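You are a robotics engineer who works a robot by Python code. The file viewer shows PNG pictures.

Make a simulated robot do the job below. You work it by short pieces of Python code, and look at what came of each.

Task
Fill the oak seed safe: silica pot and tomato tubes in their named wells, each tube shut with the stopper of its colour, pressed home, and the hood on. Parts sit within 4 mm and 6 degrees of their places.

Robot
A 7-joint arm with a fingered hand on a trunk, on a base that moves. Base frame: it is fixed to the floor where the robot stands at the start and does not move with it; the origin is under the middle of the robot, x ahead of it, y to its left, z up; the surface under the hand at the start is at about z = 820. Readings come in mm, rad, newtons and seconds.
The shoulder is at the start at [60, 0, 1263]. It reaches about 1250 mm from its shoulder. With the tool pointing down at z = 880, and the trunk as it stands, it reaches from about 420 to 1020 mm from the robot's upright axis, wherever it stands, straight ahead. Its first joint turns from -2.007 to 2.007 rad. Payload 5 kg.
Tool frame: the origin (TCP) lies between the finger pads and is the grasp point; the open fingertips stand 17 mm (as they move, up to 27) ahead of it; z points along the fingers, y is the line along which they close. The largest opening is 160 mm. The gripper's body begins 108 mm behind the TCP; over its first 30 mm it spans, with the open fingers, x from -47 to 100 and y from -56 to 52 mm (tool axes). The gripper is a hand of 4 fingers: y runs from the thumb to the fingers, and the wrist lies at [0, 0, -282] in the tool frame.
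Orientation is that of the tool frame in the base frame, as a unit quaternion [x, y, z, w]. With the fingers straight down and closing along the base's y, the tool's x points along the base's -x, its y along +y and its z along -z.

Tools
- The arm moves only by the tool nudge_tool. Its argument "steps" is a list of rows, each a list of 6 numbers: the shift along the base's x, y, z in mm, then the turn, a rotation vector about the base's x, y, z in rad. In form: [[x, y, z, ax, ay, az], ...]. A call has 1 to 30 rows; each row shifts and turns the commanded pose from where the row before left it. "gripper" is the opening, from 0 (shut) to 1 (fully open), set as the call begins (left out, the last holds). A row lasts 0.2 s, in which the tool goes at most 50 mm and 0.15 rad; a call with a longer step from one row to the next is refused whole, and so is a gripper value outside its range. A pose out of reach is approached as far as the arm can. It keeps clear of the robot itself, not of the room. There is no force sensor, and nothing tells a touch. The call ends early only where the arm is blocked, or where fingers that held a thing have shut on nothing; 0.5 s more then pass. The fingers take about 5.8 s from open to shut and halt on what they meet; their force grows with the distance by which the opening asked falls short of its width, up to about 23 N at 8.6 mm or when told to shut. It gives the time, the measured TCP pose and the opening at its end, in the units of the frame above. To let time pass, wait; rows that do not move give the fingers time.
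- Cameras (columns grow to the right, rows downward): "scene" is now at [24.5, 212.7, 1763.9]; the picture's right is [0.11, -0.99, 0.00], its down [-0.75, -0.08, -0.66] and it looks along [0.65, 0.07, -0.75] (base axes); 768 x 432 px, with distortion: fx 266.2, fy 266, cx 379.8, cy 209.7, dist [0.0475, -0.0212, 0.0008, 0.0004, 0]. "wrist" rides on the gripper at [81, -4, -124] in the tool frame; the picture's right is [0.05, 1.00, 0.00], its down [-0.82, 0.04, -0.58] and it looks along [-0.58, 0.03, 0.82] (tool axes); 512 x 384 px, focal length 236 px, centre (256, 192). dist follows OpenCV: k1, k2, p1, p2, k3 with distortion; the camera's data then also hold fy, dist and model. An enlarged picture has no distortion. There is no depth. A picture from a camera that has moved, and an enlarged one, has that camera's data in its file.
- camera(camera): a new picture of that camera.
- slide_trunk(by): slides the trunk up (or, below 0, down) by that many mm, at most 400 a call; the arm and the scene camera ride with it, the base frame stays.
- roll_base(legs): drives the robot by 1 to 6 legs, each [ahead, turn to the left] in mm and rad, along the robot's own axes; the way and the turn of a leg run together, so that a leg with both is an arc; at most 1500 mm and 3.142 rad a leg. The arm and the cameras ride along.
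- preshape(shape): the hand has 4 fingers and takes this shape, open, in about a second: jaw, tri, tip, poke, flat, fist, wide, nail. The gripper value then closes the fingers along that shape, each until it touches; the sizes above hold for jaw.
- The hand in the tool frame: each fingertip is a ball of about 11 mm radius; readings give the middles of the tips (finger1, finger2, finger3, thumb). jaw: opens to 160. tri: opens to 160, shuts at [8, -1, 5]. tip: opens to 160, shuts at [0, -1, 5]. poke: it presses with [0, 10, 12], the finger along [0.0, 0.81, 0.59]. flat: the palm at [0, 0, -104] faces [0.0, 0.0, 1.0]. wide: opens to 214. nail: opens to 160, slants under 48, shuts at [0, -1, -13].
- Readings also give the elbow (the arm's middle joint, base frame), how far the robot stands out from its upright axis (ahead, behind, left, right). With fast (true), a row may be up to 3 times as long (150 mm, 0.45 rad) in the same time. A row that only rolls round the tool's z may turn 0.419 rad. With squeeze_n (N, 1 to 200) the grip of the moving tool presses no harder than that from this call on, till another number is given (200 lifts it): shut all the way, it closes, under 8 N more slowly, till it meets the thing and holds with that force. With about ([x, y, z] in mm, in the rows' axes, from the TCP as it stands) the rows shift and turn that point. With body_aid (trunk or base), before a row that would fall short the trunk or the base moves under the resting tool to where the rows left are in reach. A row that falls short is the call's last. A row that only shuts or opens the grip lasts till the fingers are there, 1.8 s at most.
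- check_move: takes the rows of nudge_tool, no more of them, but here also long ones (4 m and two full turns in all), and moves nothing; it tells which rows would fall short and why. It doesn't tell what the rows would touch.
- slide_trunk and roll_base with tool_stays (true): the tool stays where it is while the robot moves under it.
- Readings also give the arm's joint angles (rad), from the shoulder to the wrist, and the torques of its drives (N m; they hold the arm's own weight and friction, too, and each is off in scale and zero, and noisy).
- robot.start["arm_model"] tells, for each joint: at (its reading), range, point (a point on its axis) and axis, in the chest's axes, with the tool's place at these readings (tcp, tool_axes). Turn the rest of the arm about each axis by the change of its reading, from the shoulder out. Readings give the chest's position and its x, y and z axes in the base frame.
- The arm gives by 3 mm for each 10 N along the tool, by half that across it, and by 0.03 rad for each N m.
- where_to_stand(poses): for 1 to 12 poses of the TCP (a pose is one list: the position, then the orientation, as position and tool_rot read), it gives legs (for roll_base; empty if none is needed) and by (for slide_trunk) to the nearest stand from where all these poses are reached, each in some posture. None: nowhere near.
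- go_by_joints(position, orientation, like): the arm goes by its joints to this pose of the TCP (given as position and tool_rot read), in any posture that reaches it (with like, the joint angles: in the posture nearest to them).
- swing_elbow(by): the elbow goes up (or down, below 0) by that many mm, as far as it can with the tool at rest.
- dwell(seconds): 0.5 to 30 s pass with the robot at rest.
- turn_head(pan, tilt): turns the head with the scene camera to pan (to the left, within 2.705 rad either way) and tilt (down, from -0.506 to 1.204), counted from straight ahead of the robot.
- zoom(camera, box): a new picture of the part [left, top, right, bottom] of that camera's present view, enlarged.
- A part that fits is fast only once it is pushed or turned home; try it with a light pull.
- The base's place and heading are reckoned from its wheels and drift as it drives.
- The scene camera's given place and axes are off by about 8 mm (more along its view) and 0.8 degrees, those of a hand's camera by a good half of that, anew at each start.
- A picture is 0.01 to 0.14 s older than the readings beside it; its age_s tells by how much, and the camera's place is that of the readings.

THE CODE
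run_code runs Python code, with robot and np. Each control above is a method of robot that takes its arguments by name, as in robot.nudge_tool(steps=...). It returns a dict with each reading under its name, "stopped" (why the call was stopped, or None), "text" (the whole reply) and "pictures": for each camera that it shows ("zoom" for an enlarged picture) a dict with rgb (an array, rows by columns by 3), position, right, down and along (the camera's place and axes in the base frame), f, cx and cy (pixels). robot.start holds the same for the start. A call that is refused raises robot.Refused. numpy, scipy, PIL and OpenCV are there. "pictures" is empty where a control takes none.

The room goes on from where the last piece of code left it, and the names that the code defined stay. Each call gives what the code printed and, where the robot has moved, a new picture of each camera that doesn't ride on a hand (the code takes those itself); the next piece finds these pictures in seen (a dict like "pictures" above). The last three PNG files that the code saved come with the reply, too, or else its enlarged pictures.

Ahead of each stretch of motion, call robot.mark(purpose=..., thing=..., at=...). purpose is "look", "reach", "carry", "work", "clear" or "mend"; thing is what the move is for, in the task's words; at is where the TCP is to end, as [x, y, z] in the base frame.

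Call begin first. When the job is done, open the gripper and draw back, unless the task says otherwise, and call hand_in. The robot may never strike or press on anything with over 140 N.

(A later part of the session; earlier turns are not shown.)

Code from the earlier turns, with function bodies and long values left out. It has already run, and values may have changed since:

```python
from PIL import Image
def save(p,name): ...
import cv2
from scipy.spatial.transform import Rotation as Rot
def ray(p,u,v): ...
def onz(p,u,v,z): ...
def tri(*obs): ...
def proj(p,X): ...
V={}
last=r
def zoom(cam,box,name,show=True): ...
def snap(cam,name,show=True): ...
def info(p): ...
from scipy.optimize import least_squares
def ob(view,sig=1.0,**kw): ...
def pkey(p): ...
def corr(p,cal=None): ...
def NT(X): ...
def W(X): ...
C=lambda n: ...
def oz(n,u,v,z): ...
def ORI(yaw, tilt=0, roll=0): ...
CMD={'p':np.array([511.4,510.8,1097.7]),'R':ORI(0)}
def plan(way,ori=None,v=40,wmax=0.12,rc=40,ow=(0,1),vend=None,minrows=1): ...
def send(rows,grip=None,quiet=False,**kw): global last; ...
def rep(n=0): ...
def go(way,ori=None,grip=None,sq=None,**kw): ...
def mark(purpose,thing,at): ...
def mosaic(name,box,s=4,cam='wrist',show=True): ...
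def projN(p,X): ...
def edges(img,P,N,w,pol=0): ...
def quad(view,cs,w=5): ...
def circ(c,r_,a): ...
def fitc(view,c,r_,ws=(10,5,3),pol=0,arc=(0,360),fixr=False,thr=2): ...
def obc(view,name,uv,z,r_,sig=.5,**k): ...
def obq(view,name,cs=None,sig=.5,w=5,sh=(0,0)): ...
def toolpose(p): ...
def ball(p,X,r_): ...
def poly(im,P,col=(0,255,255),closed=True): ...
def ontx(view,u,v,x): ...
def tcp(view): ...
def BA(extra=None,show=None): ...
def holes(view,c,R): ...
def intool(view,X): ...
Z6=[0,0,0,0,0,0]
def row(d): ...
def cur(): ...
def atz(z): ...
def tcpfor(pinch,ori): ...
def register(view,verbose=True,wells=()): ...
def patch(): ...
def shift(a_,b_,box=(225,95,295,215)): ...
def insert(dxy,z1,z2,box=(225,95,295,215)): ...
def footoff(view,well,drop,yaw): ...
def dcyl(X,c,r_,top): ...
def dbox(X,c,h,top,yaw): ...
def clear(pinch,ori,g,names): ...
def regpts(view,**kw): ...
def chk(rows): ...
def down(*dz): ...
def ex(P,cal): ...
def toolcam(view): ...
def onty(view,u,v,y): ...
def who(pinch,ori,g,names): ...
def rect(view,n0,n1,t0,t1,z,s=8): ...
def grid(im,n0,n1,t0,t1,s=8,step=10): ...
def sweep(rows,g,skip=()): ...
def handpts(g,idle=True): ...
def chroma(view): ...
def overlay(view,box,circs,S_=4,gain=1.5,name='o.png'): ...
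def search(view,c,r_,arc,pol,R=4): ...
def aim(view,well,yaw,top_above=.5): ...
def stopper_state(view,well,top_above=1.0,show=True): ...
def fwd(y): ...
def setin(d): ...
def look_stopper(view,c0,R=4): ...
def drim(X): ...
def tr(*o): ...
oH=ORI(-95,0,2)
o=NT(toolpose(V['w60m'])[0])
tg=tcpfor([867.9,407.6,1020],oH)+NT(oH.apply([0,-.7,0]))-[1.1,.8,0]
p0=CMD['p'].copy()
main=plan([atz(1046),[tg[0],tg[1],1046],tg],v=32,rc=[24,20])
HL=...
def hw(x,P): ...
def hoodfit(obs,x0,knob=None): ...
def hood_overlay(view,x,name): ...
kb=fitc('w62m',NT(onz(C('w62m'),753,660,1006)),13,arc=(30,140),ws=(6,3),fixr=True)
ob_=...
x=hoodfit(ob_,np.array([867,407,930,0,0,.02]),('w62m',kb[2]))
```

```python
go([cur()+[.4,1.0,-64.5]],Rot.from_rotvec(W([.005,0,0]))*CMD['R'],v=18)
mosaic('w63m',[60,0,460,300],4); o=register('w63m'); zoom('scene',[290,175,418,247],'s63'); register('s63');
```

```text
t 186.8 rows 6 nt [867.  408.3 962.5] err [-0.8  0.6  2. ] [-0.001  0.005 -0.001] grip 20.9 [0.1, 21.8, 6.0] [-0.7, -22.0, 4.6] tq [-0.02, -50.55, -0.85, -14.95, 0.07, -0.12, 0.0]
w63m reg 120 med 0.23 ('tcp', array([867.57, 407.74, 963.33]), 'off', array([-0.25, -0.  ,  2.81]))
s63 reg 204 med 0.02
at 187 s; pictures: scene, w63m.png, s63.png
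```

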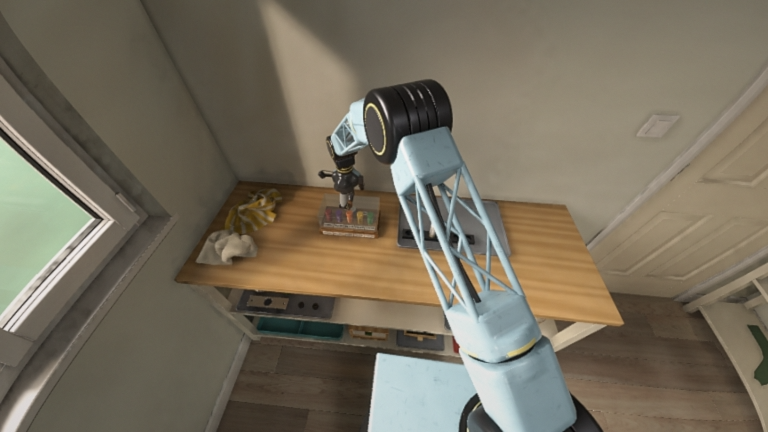

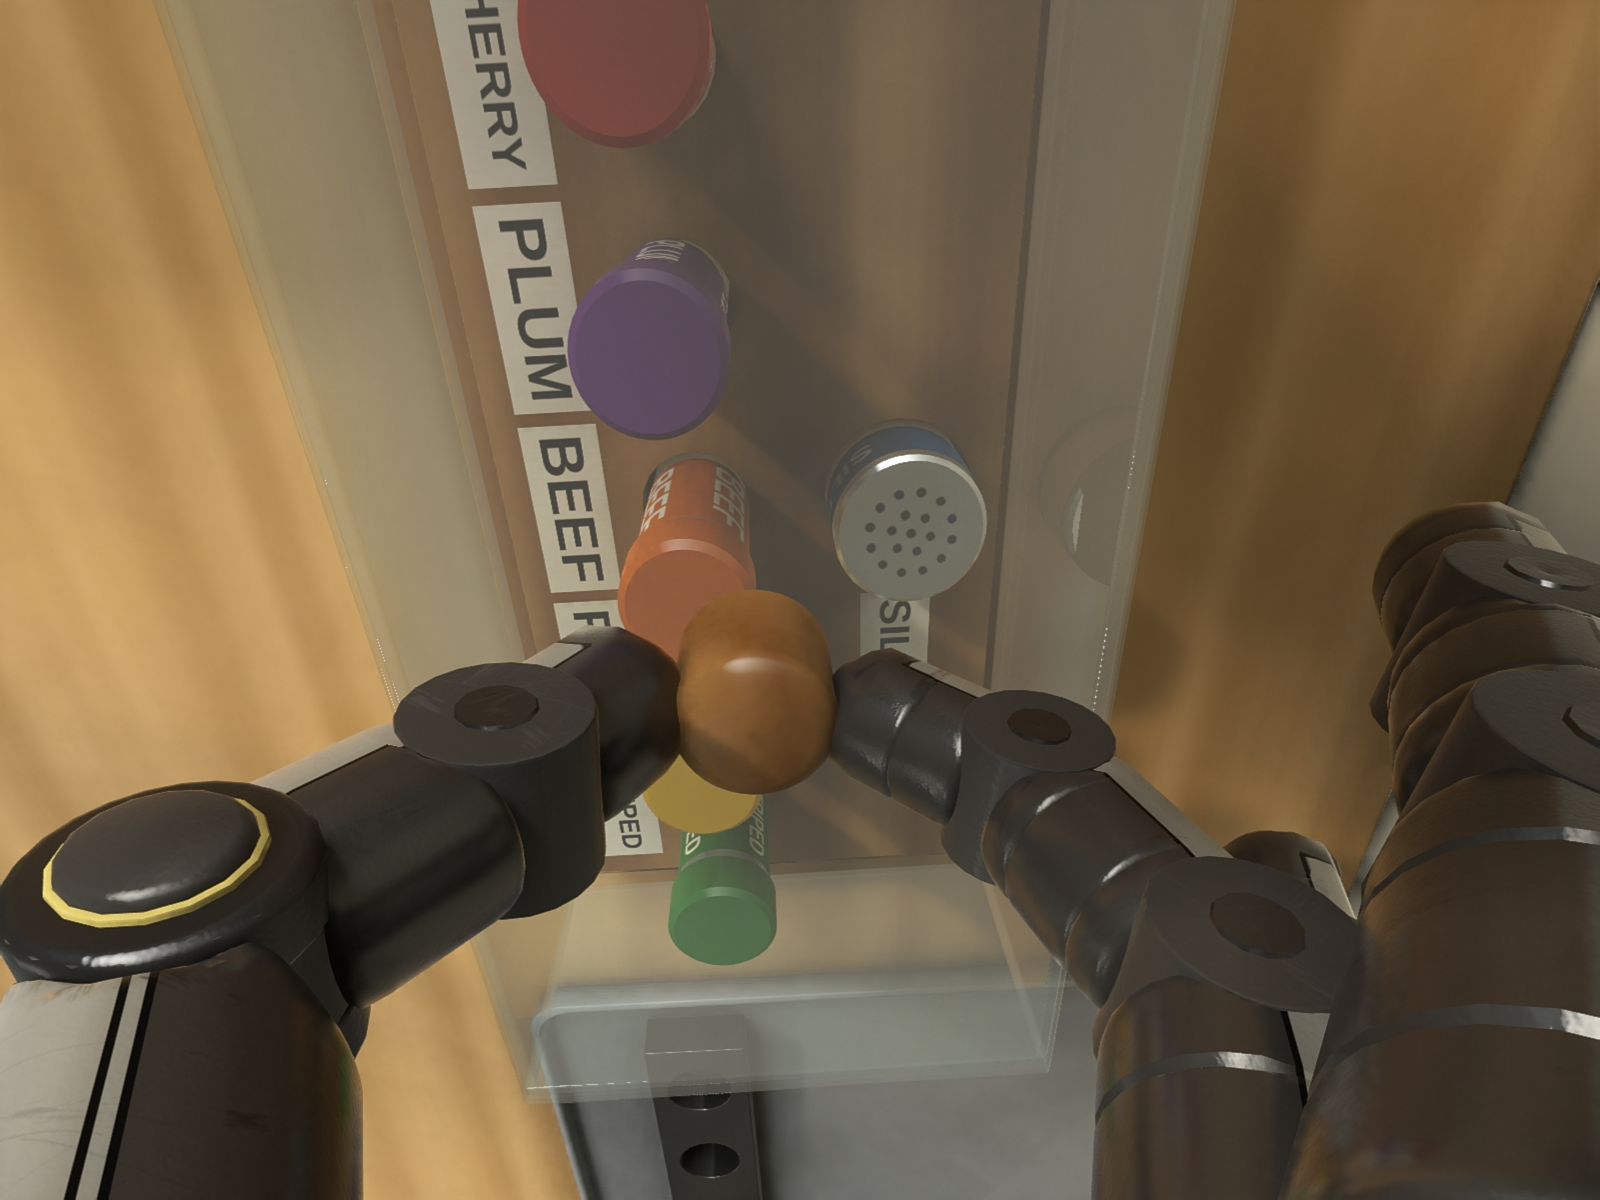

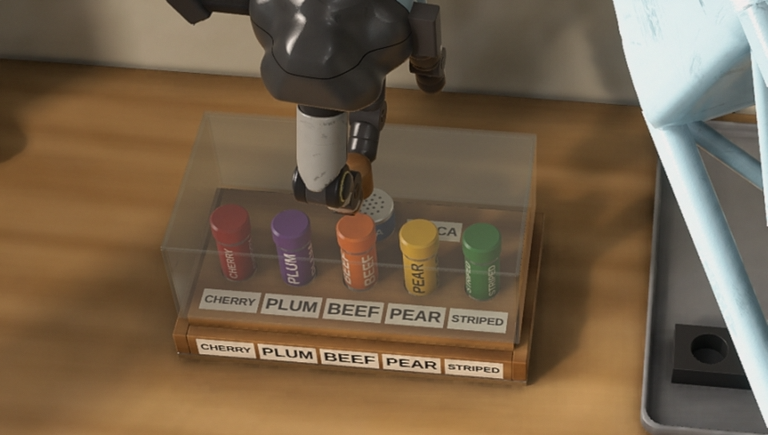

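```python
ob_=[('w63m',l,uv) for v_,l,uv in ob_ if v_=='w62m']+[('w63m','br',(620,884)),('w63m','br',(940,866)),
 ('s63','tb',(206,112)),('s63','tl',(206,112)),('s63','tb',(537,135)),('s63','tr',(537,135)),('s63','tl',(160,247)),('s63','tf',(160,247)),('s63','of',(181,318)),('s63','of',(521,344))]
x=hoodfit(ob_,np.array([867,407,865,0,0,.02]),('w63m',kb[2]))
b=(790,945,275,540)
Image.fromarray(np.clip(np.vstack([grid(rect(v_,*b,x[2],s=6),*b,s=6) for v_ in('s63',)])*1.5,0,255).astype(np.uint8)).save('o.png')
```

```text
hood [867.69 406.73 864.08] [-0.0097  0.005   0.0203] res 0.99 4.3
at 187 s; pictures: o.png
```

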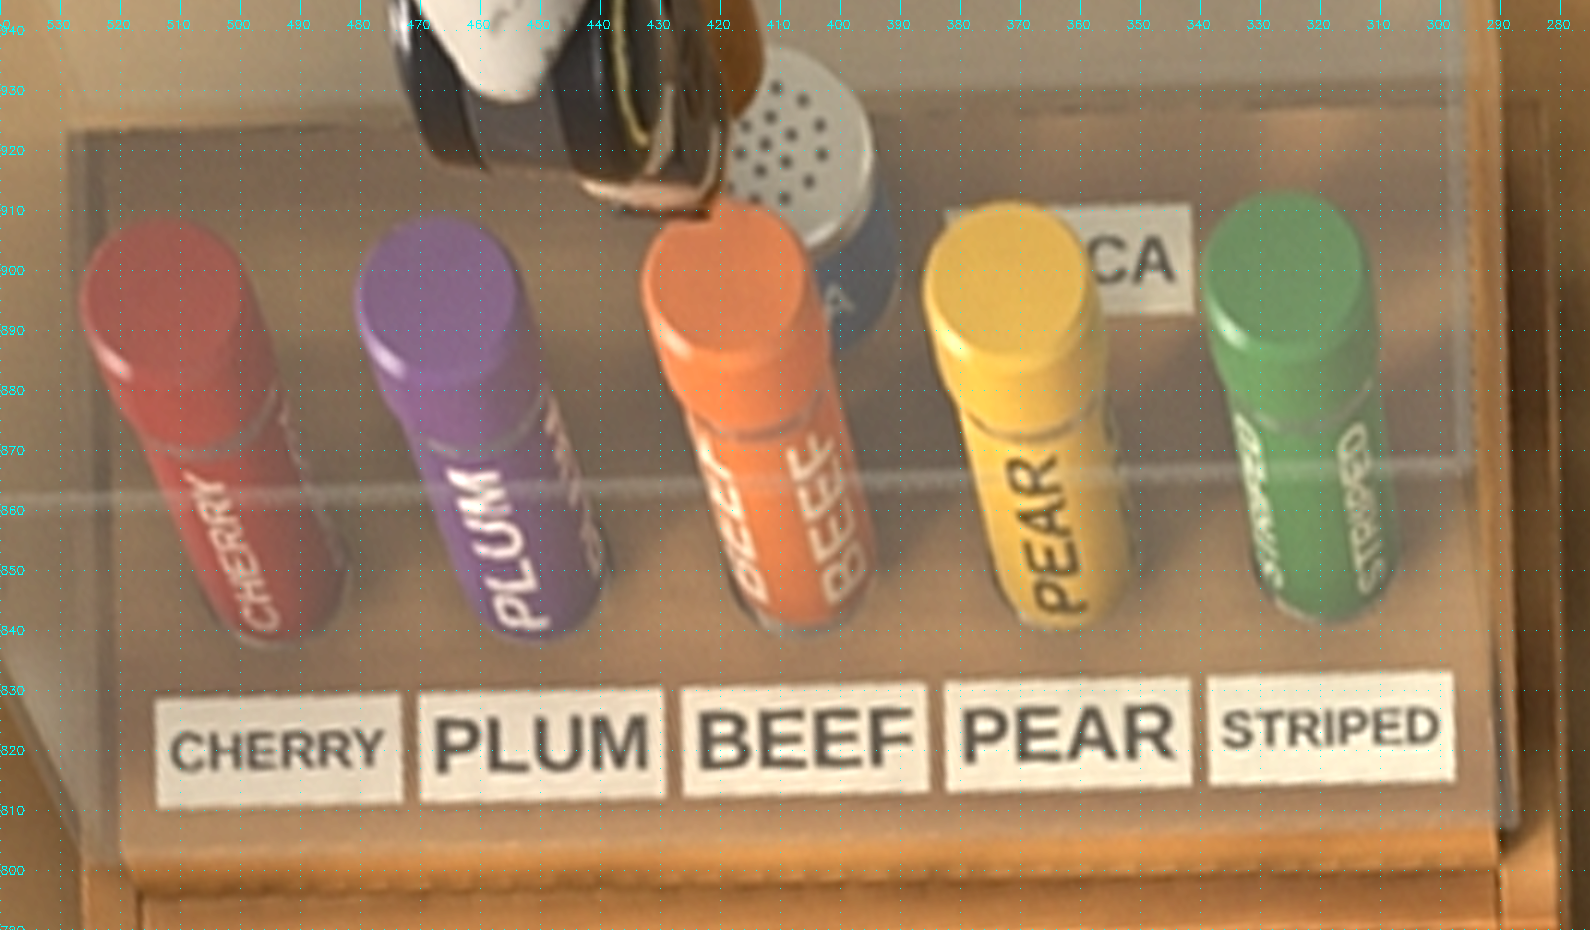

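```python
send([row([.2,.3,-2]),row([0,0,-3]),row([0,0,-3])])
assert last['position'][2]-CMD['p'][2]<3.6 and last['joint torques'][1]<-47.5
send(down(3,2.5,1.5))
mosaic('w64m',[60,0,460,300],4); o=register('w64m'); zoom('scene',[290,175,418,247],'s64'); register('s64');
```

```text
t 187.9 rows 3 nt [865.3 410.  955.7] err [-2.7  2.   3.2] [-0.001  0.005 -0.001] grip 20.9 [0.1, 21.8, 6.0] [-0.7, -22.0, 4.6] tq [-0.06, -49.72, -1.52, -16.13, -0.03, 0.03, 0.0]
t 188.9 rows 3 nt [866.9 408.9 947.3] err [-1.1  0.9  1.8] [ 0.002  0.002 -0.001] grip 21.0 [0.1, 21.8, 6.0] [-0.7, -22.0, 4.6] tq [0.84, -48.92, -1.52, -13.8, -0.13, 0.05, 0.1]
w64m reg 110 med 0.22 ('tcp', array([867.59, 408.09, 949.44]), 'off', array([-0.43,  0.04,  3.92]))
s64 reg 204 med 0.0
at 189 s; pictures: scene, w64m.png, s64.png
```

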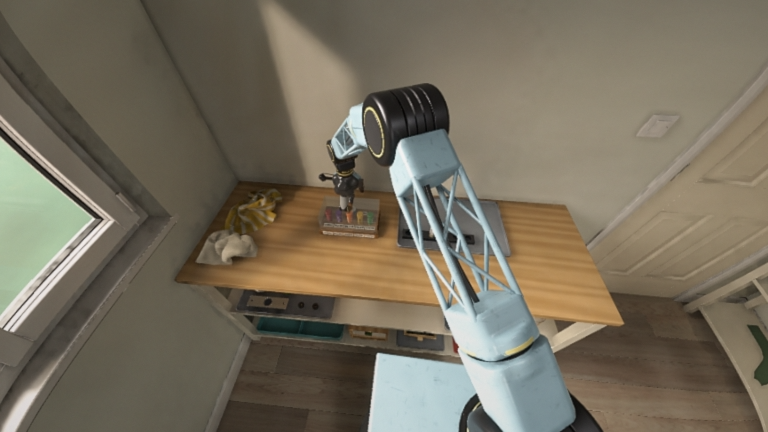

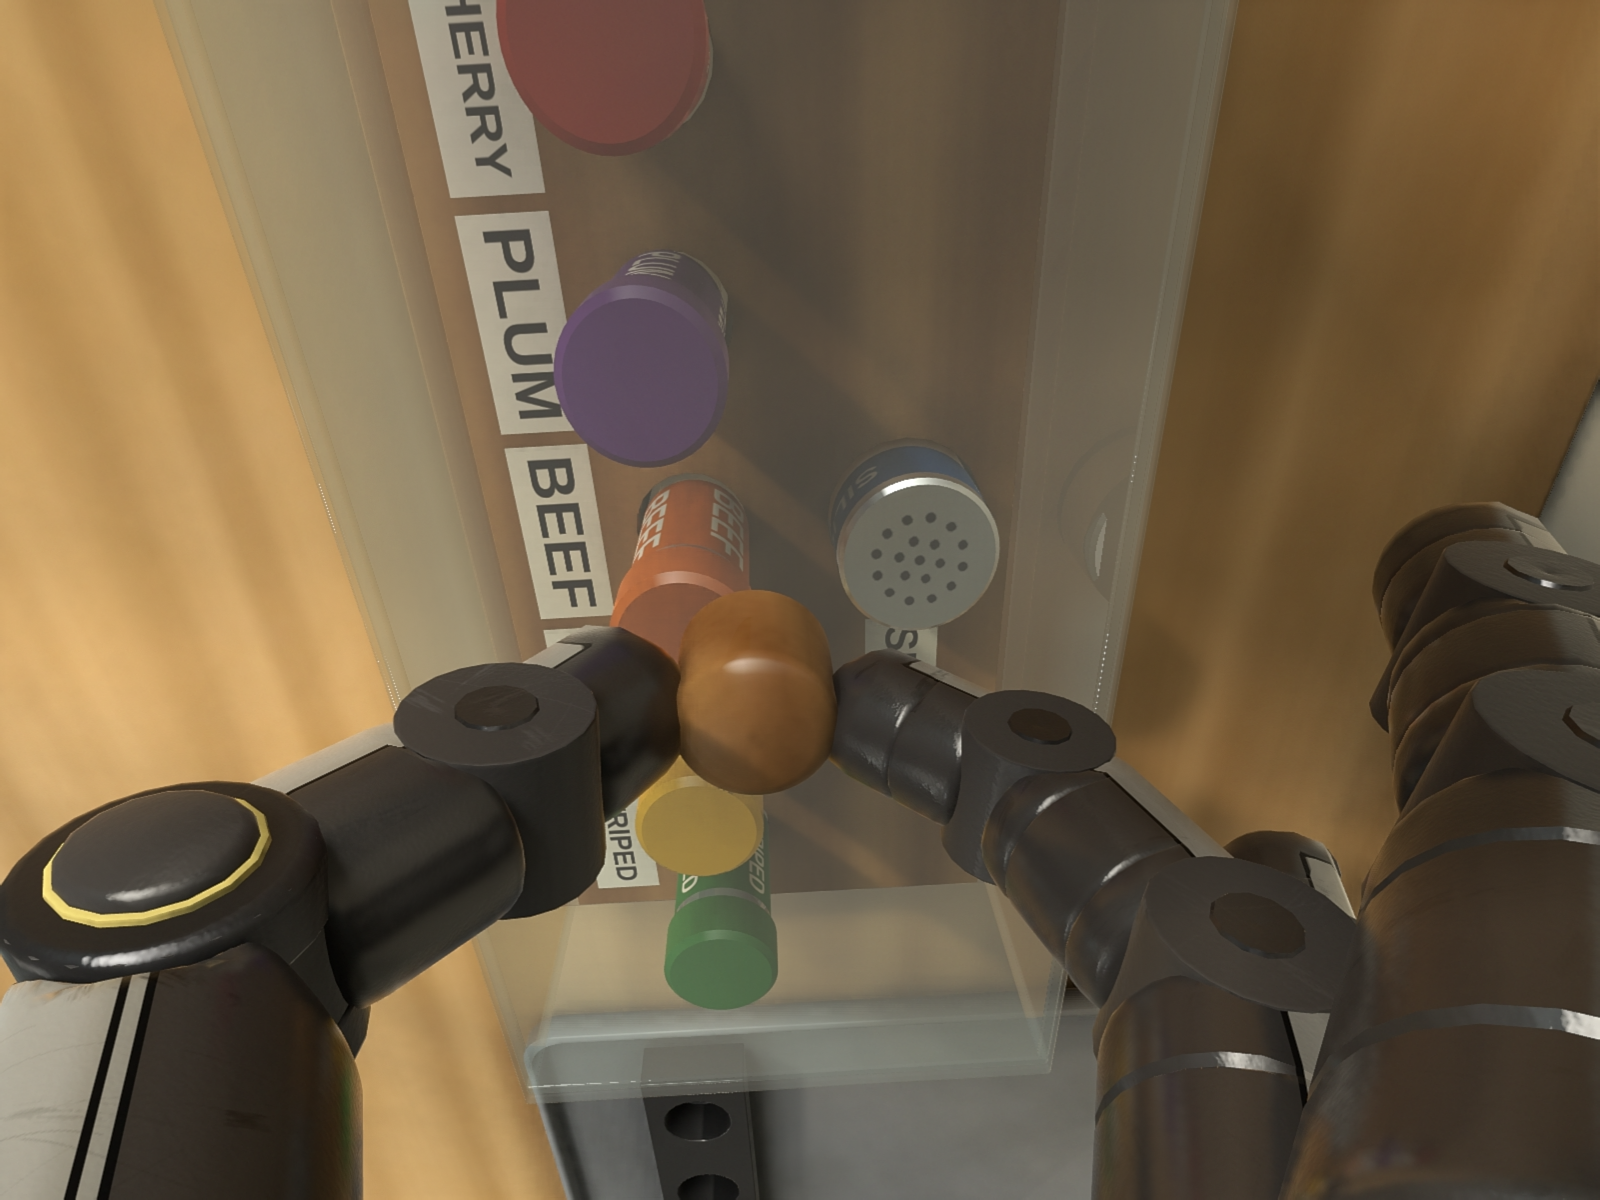

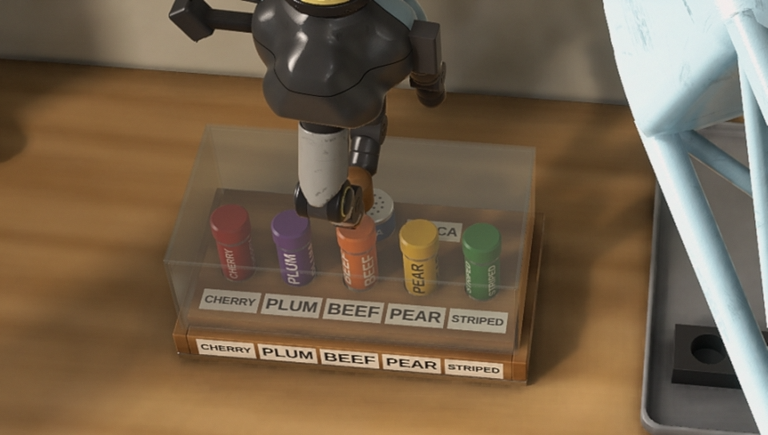

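```python
print(cur())
print(last['text'])
v=zoom('scene',[290,175,418,247],'sN0')
```

```text
[868.02263681 408.04552634 945.52487373]
clock: 188.9
position: [810.7, 511.4, 947.3]
tool_rot: [0.695, 0.719, 0.014, 0.009]
gripper_width: 21.0
shape: tip
fingertips: [[30.8, 99.2, 2.5], [0.1, 21.8, 6.0], [-30.1, 95.0, 4.0], [-0.7, -22.0, 4.6]]
joint angles: [-0.536, 0.953, 0.024, 1.382, -0.051, 0.777, 0.67]
joint torques: [0.84, -48.92, -1.52, -13.8, -0.13, 0.05, 0.1]
elbow: [518.8, 281.5, 1519.0]
joints allow a turn about the tool's z of: [2.967, -4.189]
trunk travel left (down, up): [-618.0, 372.0]
robot x, y, heading: [119.6, 7.2, 0.113]
stands out: [863.0, 310.0, 523.0, 350.0]
chest position: [119.8, 7.9, 1264.2]
chest axes: [[0.9925, 0.122, -0.0001], [-0.122, 0.9925, -0.0003], [0.0, 0.0003, 1.0]]
head pan, tilt: [0.106, 0.855]
at 189 s; pictures: sN0.png
```

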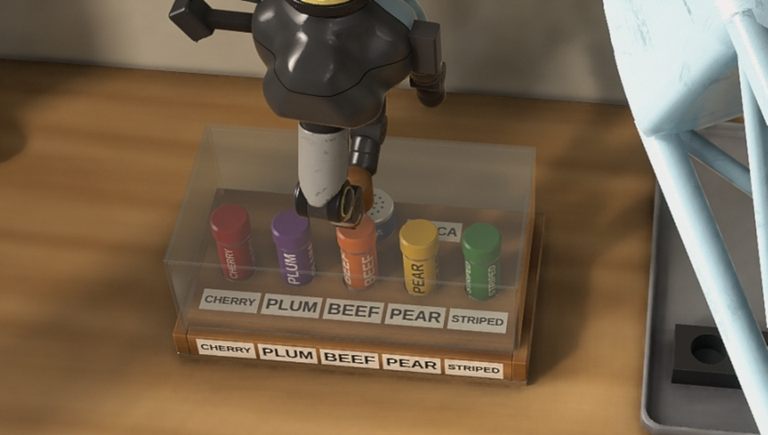

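```python
c=cur()
mark('work','hood',[c[0],c[1],c[2]-3])
r=send(down(1.5,1.5))
print(r['position'], r['joint torques'] if 'joint torques' in r else r['text'])
```

```text
t 189.3 rows 2 nt [866.9 408.9 947.1] err [-1.1  0.9  4.6] [ 0.002  0.002 -0.001] grip 21.1 [0.1, 21.8, 6.0] [-0.7, -22.0, 4.6] tq [0.23, -44.66, -1.52, -13.63, -0.09, -0.25, 0.14]
[810.7, 511.4, 947.1] [0.23, -44.66, -1.52, -13.63, -0.09, -0.25, 0.14]
at 189 s; pictures: scene
```

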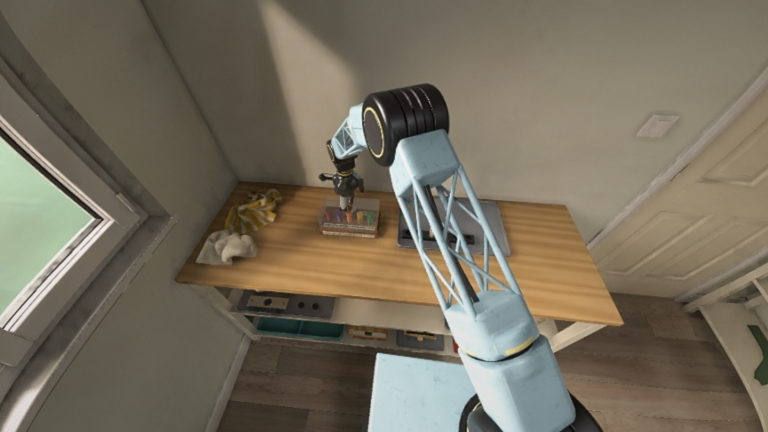

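```python
end=[740,380,1080]
mark('clear','hood',end)
r=send([row([0,0,3.5])],quiet=True)
r=send([Z6],grip=45)
print(r['gripper_width'], r['fingertips'])
rows=plan([atz(1030),end],None)
print(chk(rows))
```

```text
t 191.4 rows 1 nt [867.2 408.7 946.9] err [-0.8  0.7  0.9] [-0.001  0.005 -0.001] grip 45.2 [0.0, 33.2, 6.3] [-0.6, -35.2, 3.7] tq [0.08, -48.27, -0.68, -14.16, -0.02, 0.18, 0.14]
45.2 [[29.0, 124.8, -14.9], [0.0, 33.2, 6.3], [-30.3, 123.1, -14.1], [-0.6, -35.2, 3.7]]
[[  0.           0.          11.31504185   0.           0.           0.        ]
 [  0.           0.          25.45884416   0.           0.           0.        ]
 [ -6.06817474  -2.13057501  35.75927364   0.           0.           0.        ]
 [-25.39076752  -8.91486106  23.95666368   0.           0.           0.        ]
 [-32.34998955 -11.35828848  13.28587041   0.           0.           0.        ]
 [-32.41824564 -11.38225363  13.10802595   0.           0.           0.        ]
 [-19.94968963  -7.00446377   8.06647751   0.           0.           0.        ]
 [ -7.48113361  -2.62667391   3.02492907   0.           0.           0.        ]]
at 191 s; pictures: scene
```

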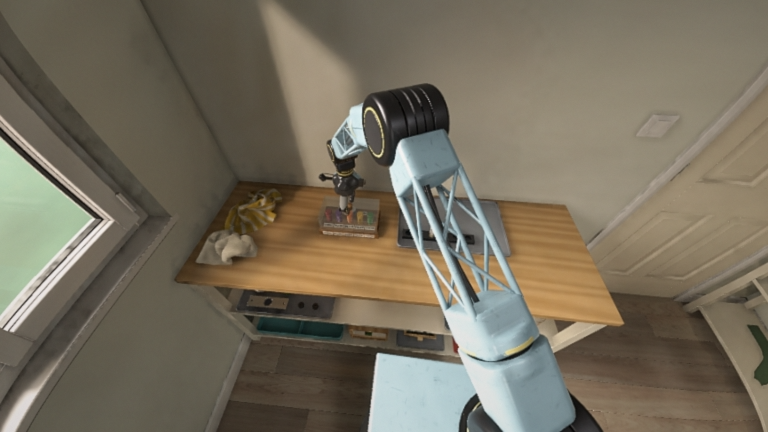

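```python
end=[790,385,1130]
mark('clear','hood',end)
r=go([atz(1040),end],grip=80)
a=zoom('scene',[290,175,418,247],'sN1')
b=zoom('scene',[390,185,518,257],'sN2')
w=robot.camera(camera='wrist')['pictures']['wrist']
save(w,'wN.png')
```

```text
t 193.4 rows 8 nt [ 788.   384.5 1132.4] err [-2.  -0.5  2.4] [ 0.002  0.002 -0.001] grip 78.5 [0.6, 49.6, 5.8] [0.3, -51.3, 3.5] tq [-0.04, -39.55, -1.15, -15.78, 0.13, 0.02, 0.05]
at 193 s; pictures: scene, sN1.png, sN2.png, wN.png
```

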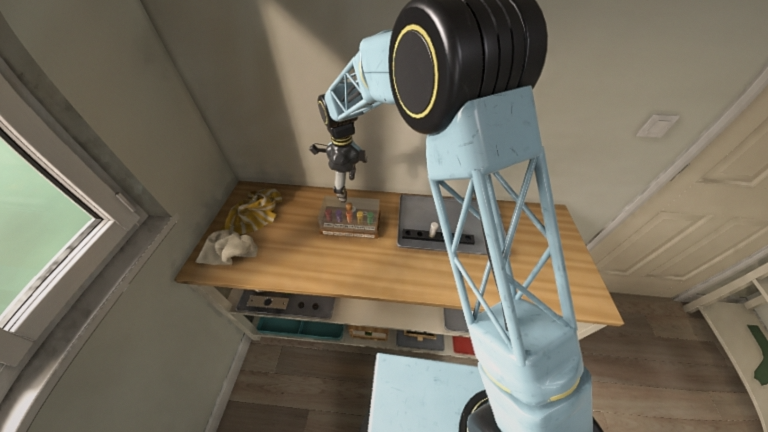

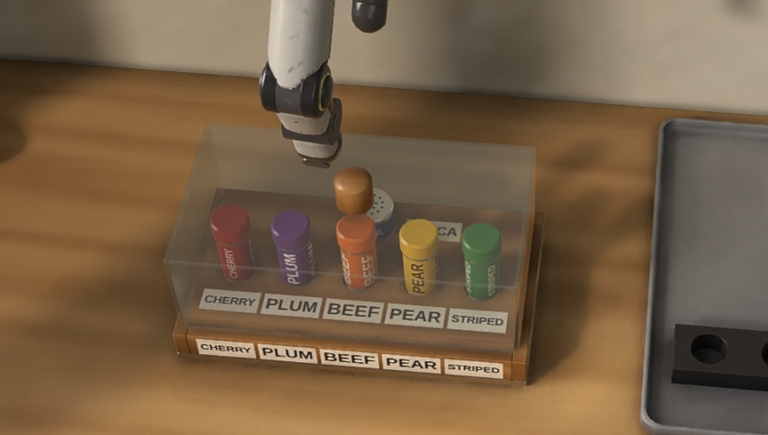

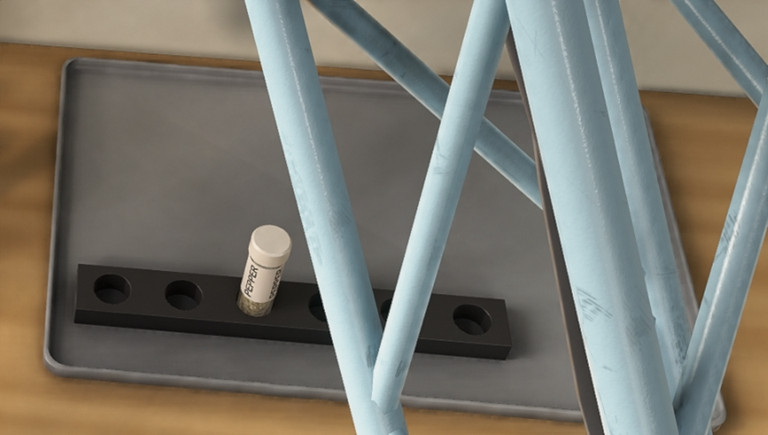

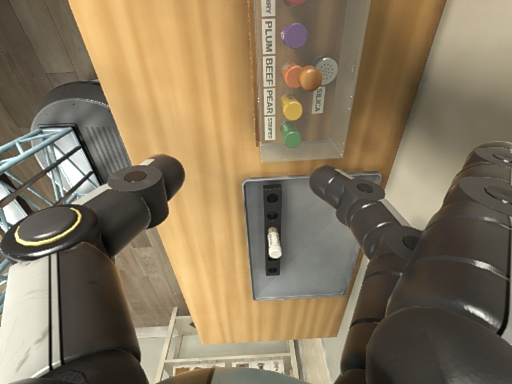

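```python
a=zoom('wrist',[200,0,420,175],'wN1')
b=zoom('scene',[312,192,388,244],'sN3')
```

```text
at 193 s; pictures: wN1.png, sN3.png
```

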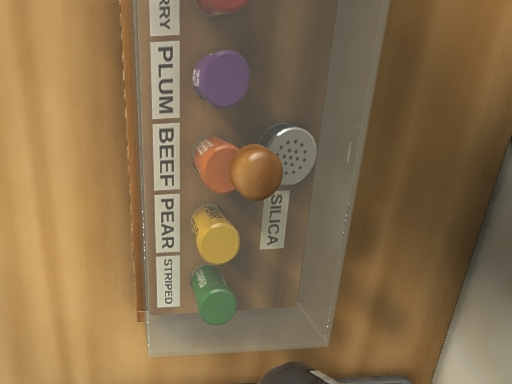

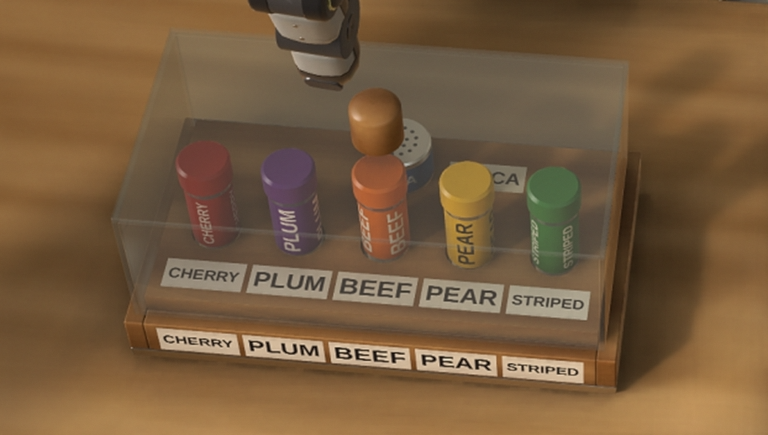

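Request:
hand_in()

```text
Handed in.
```

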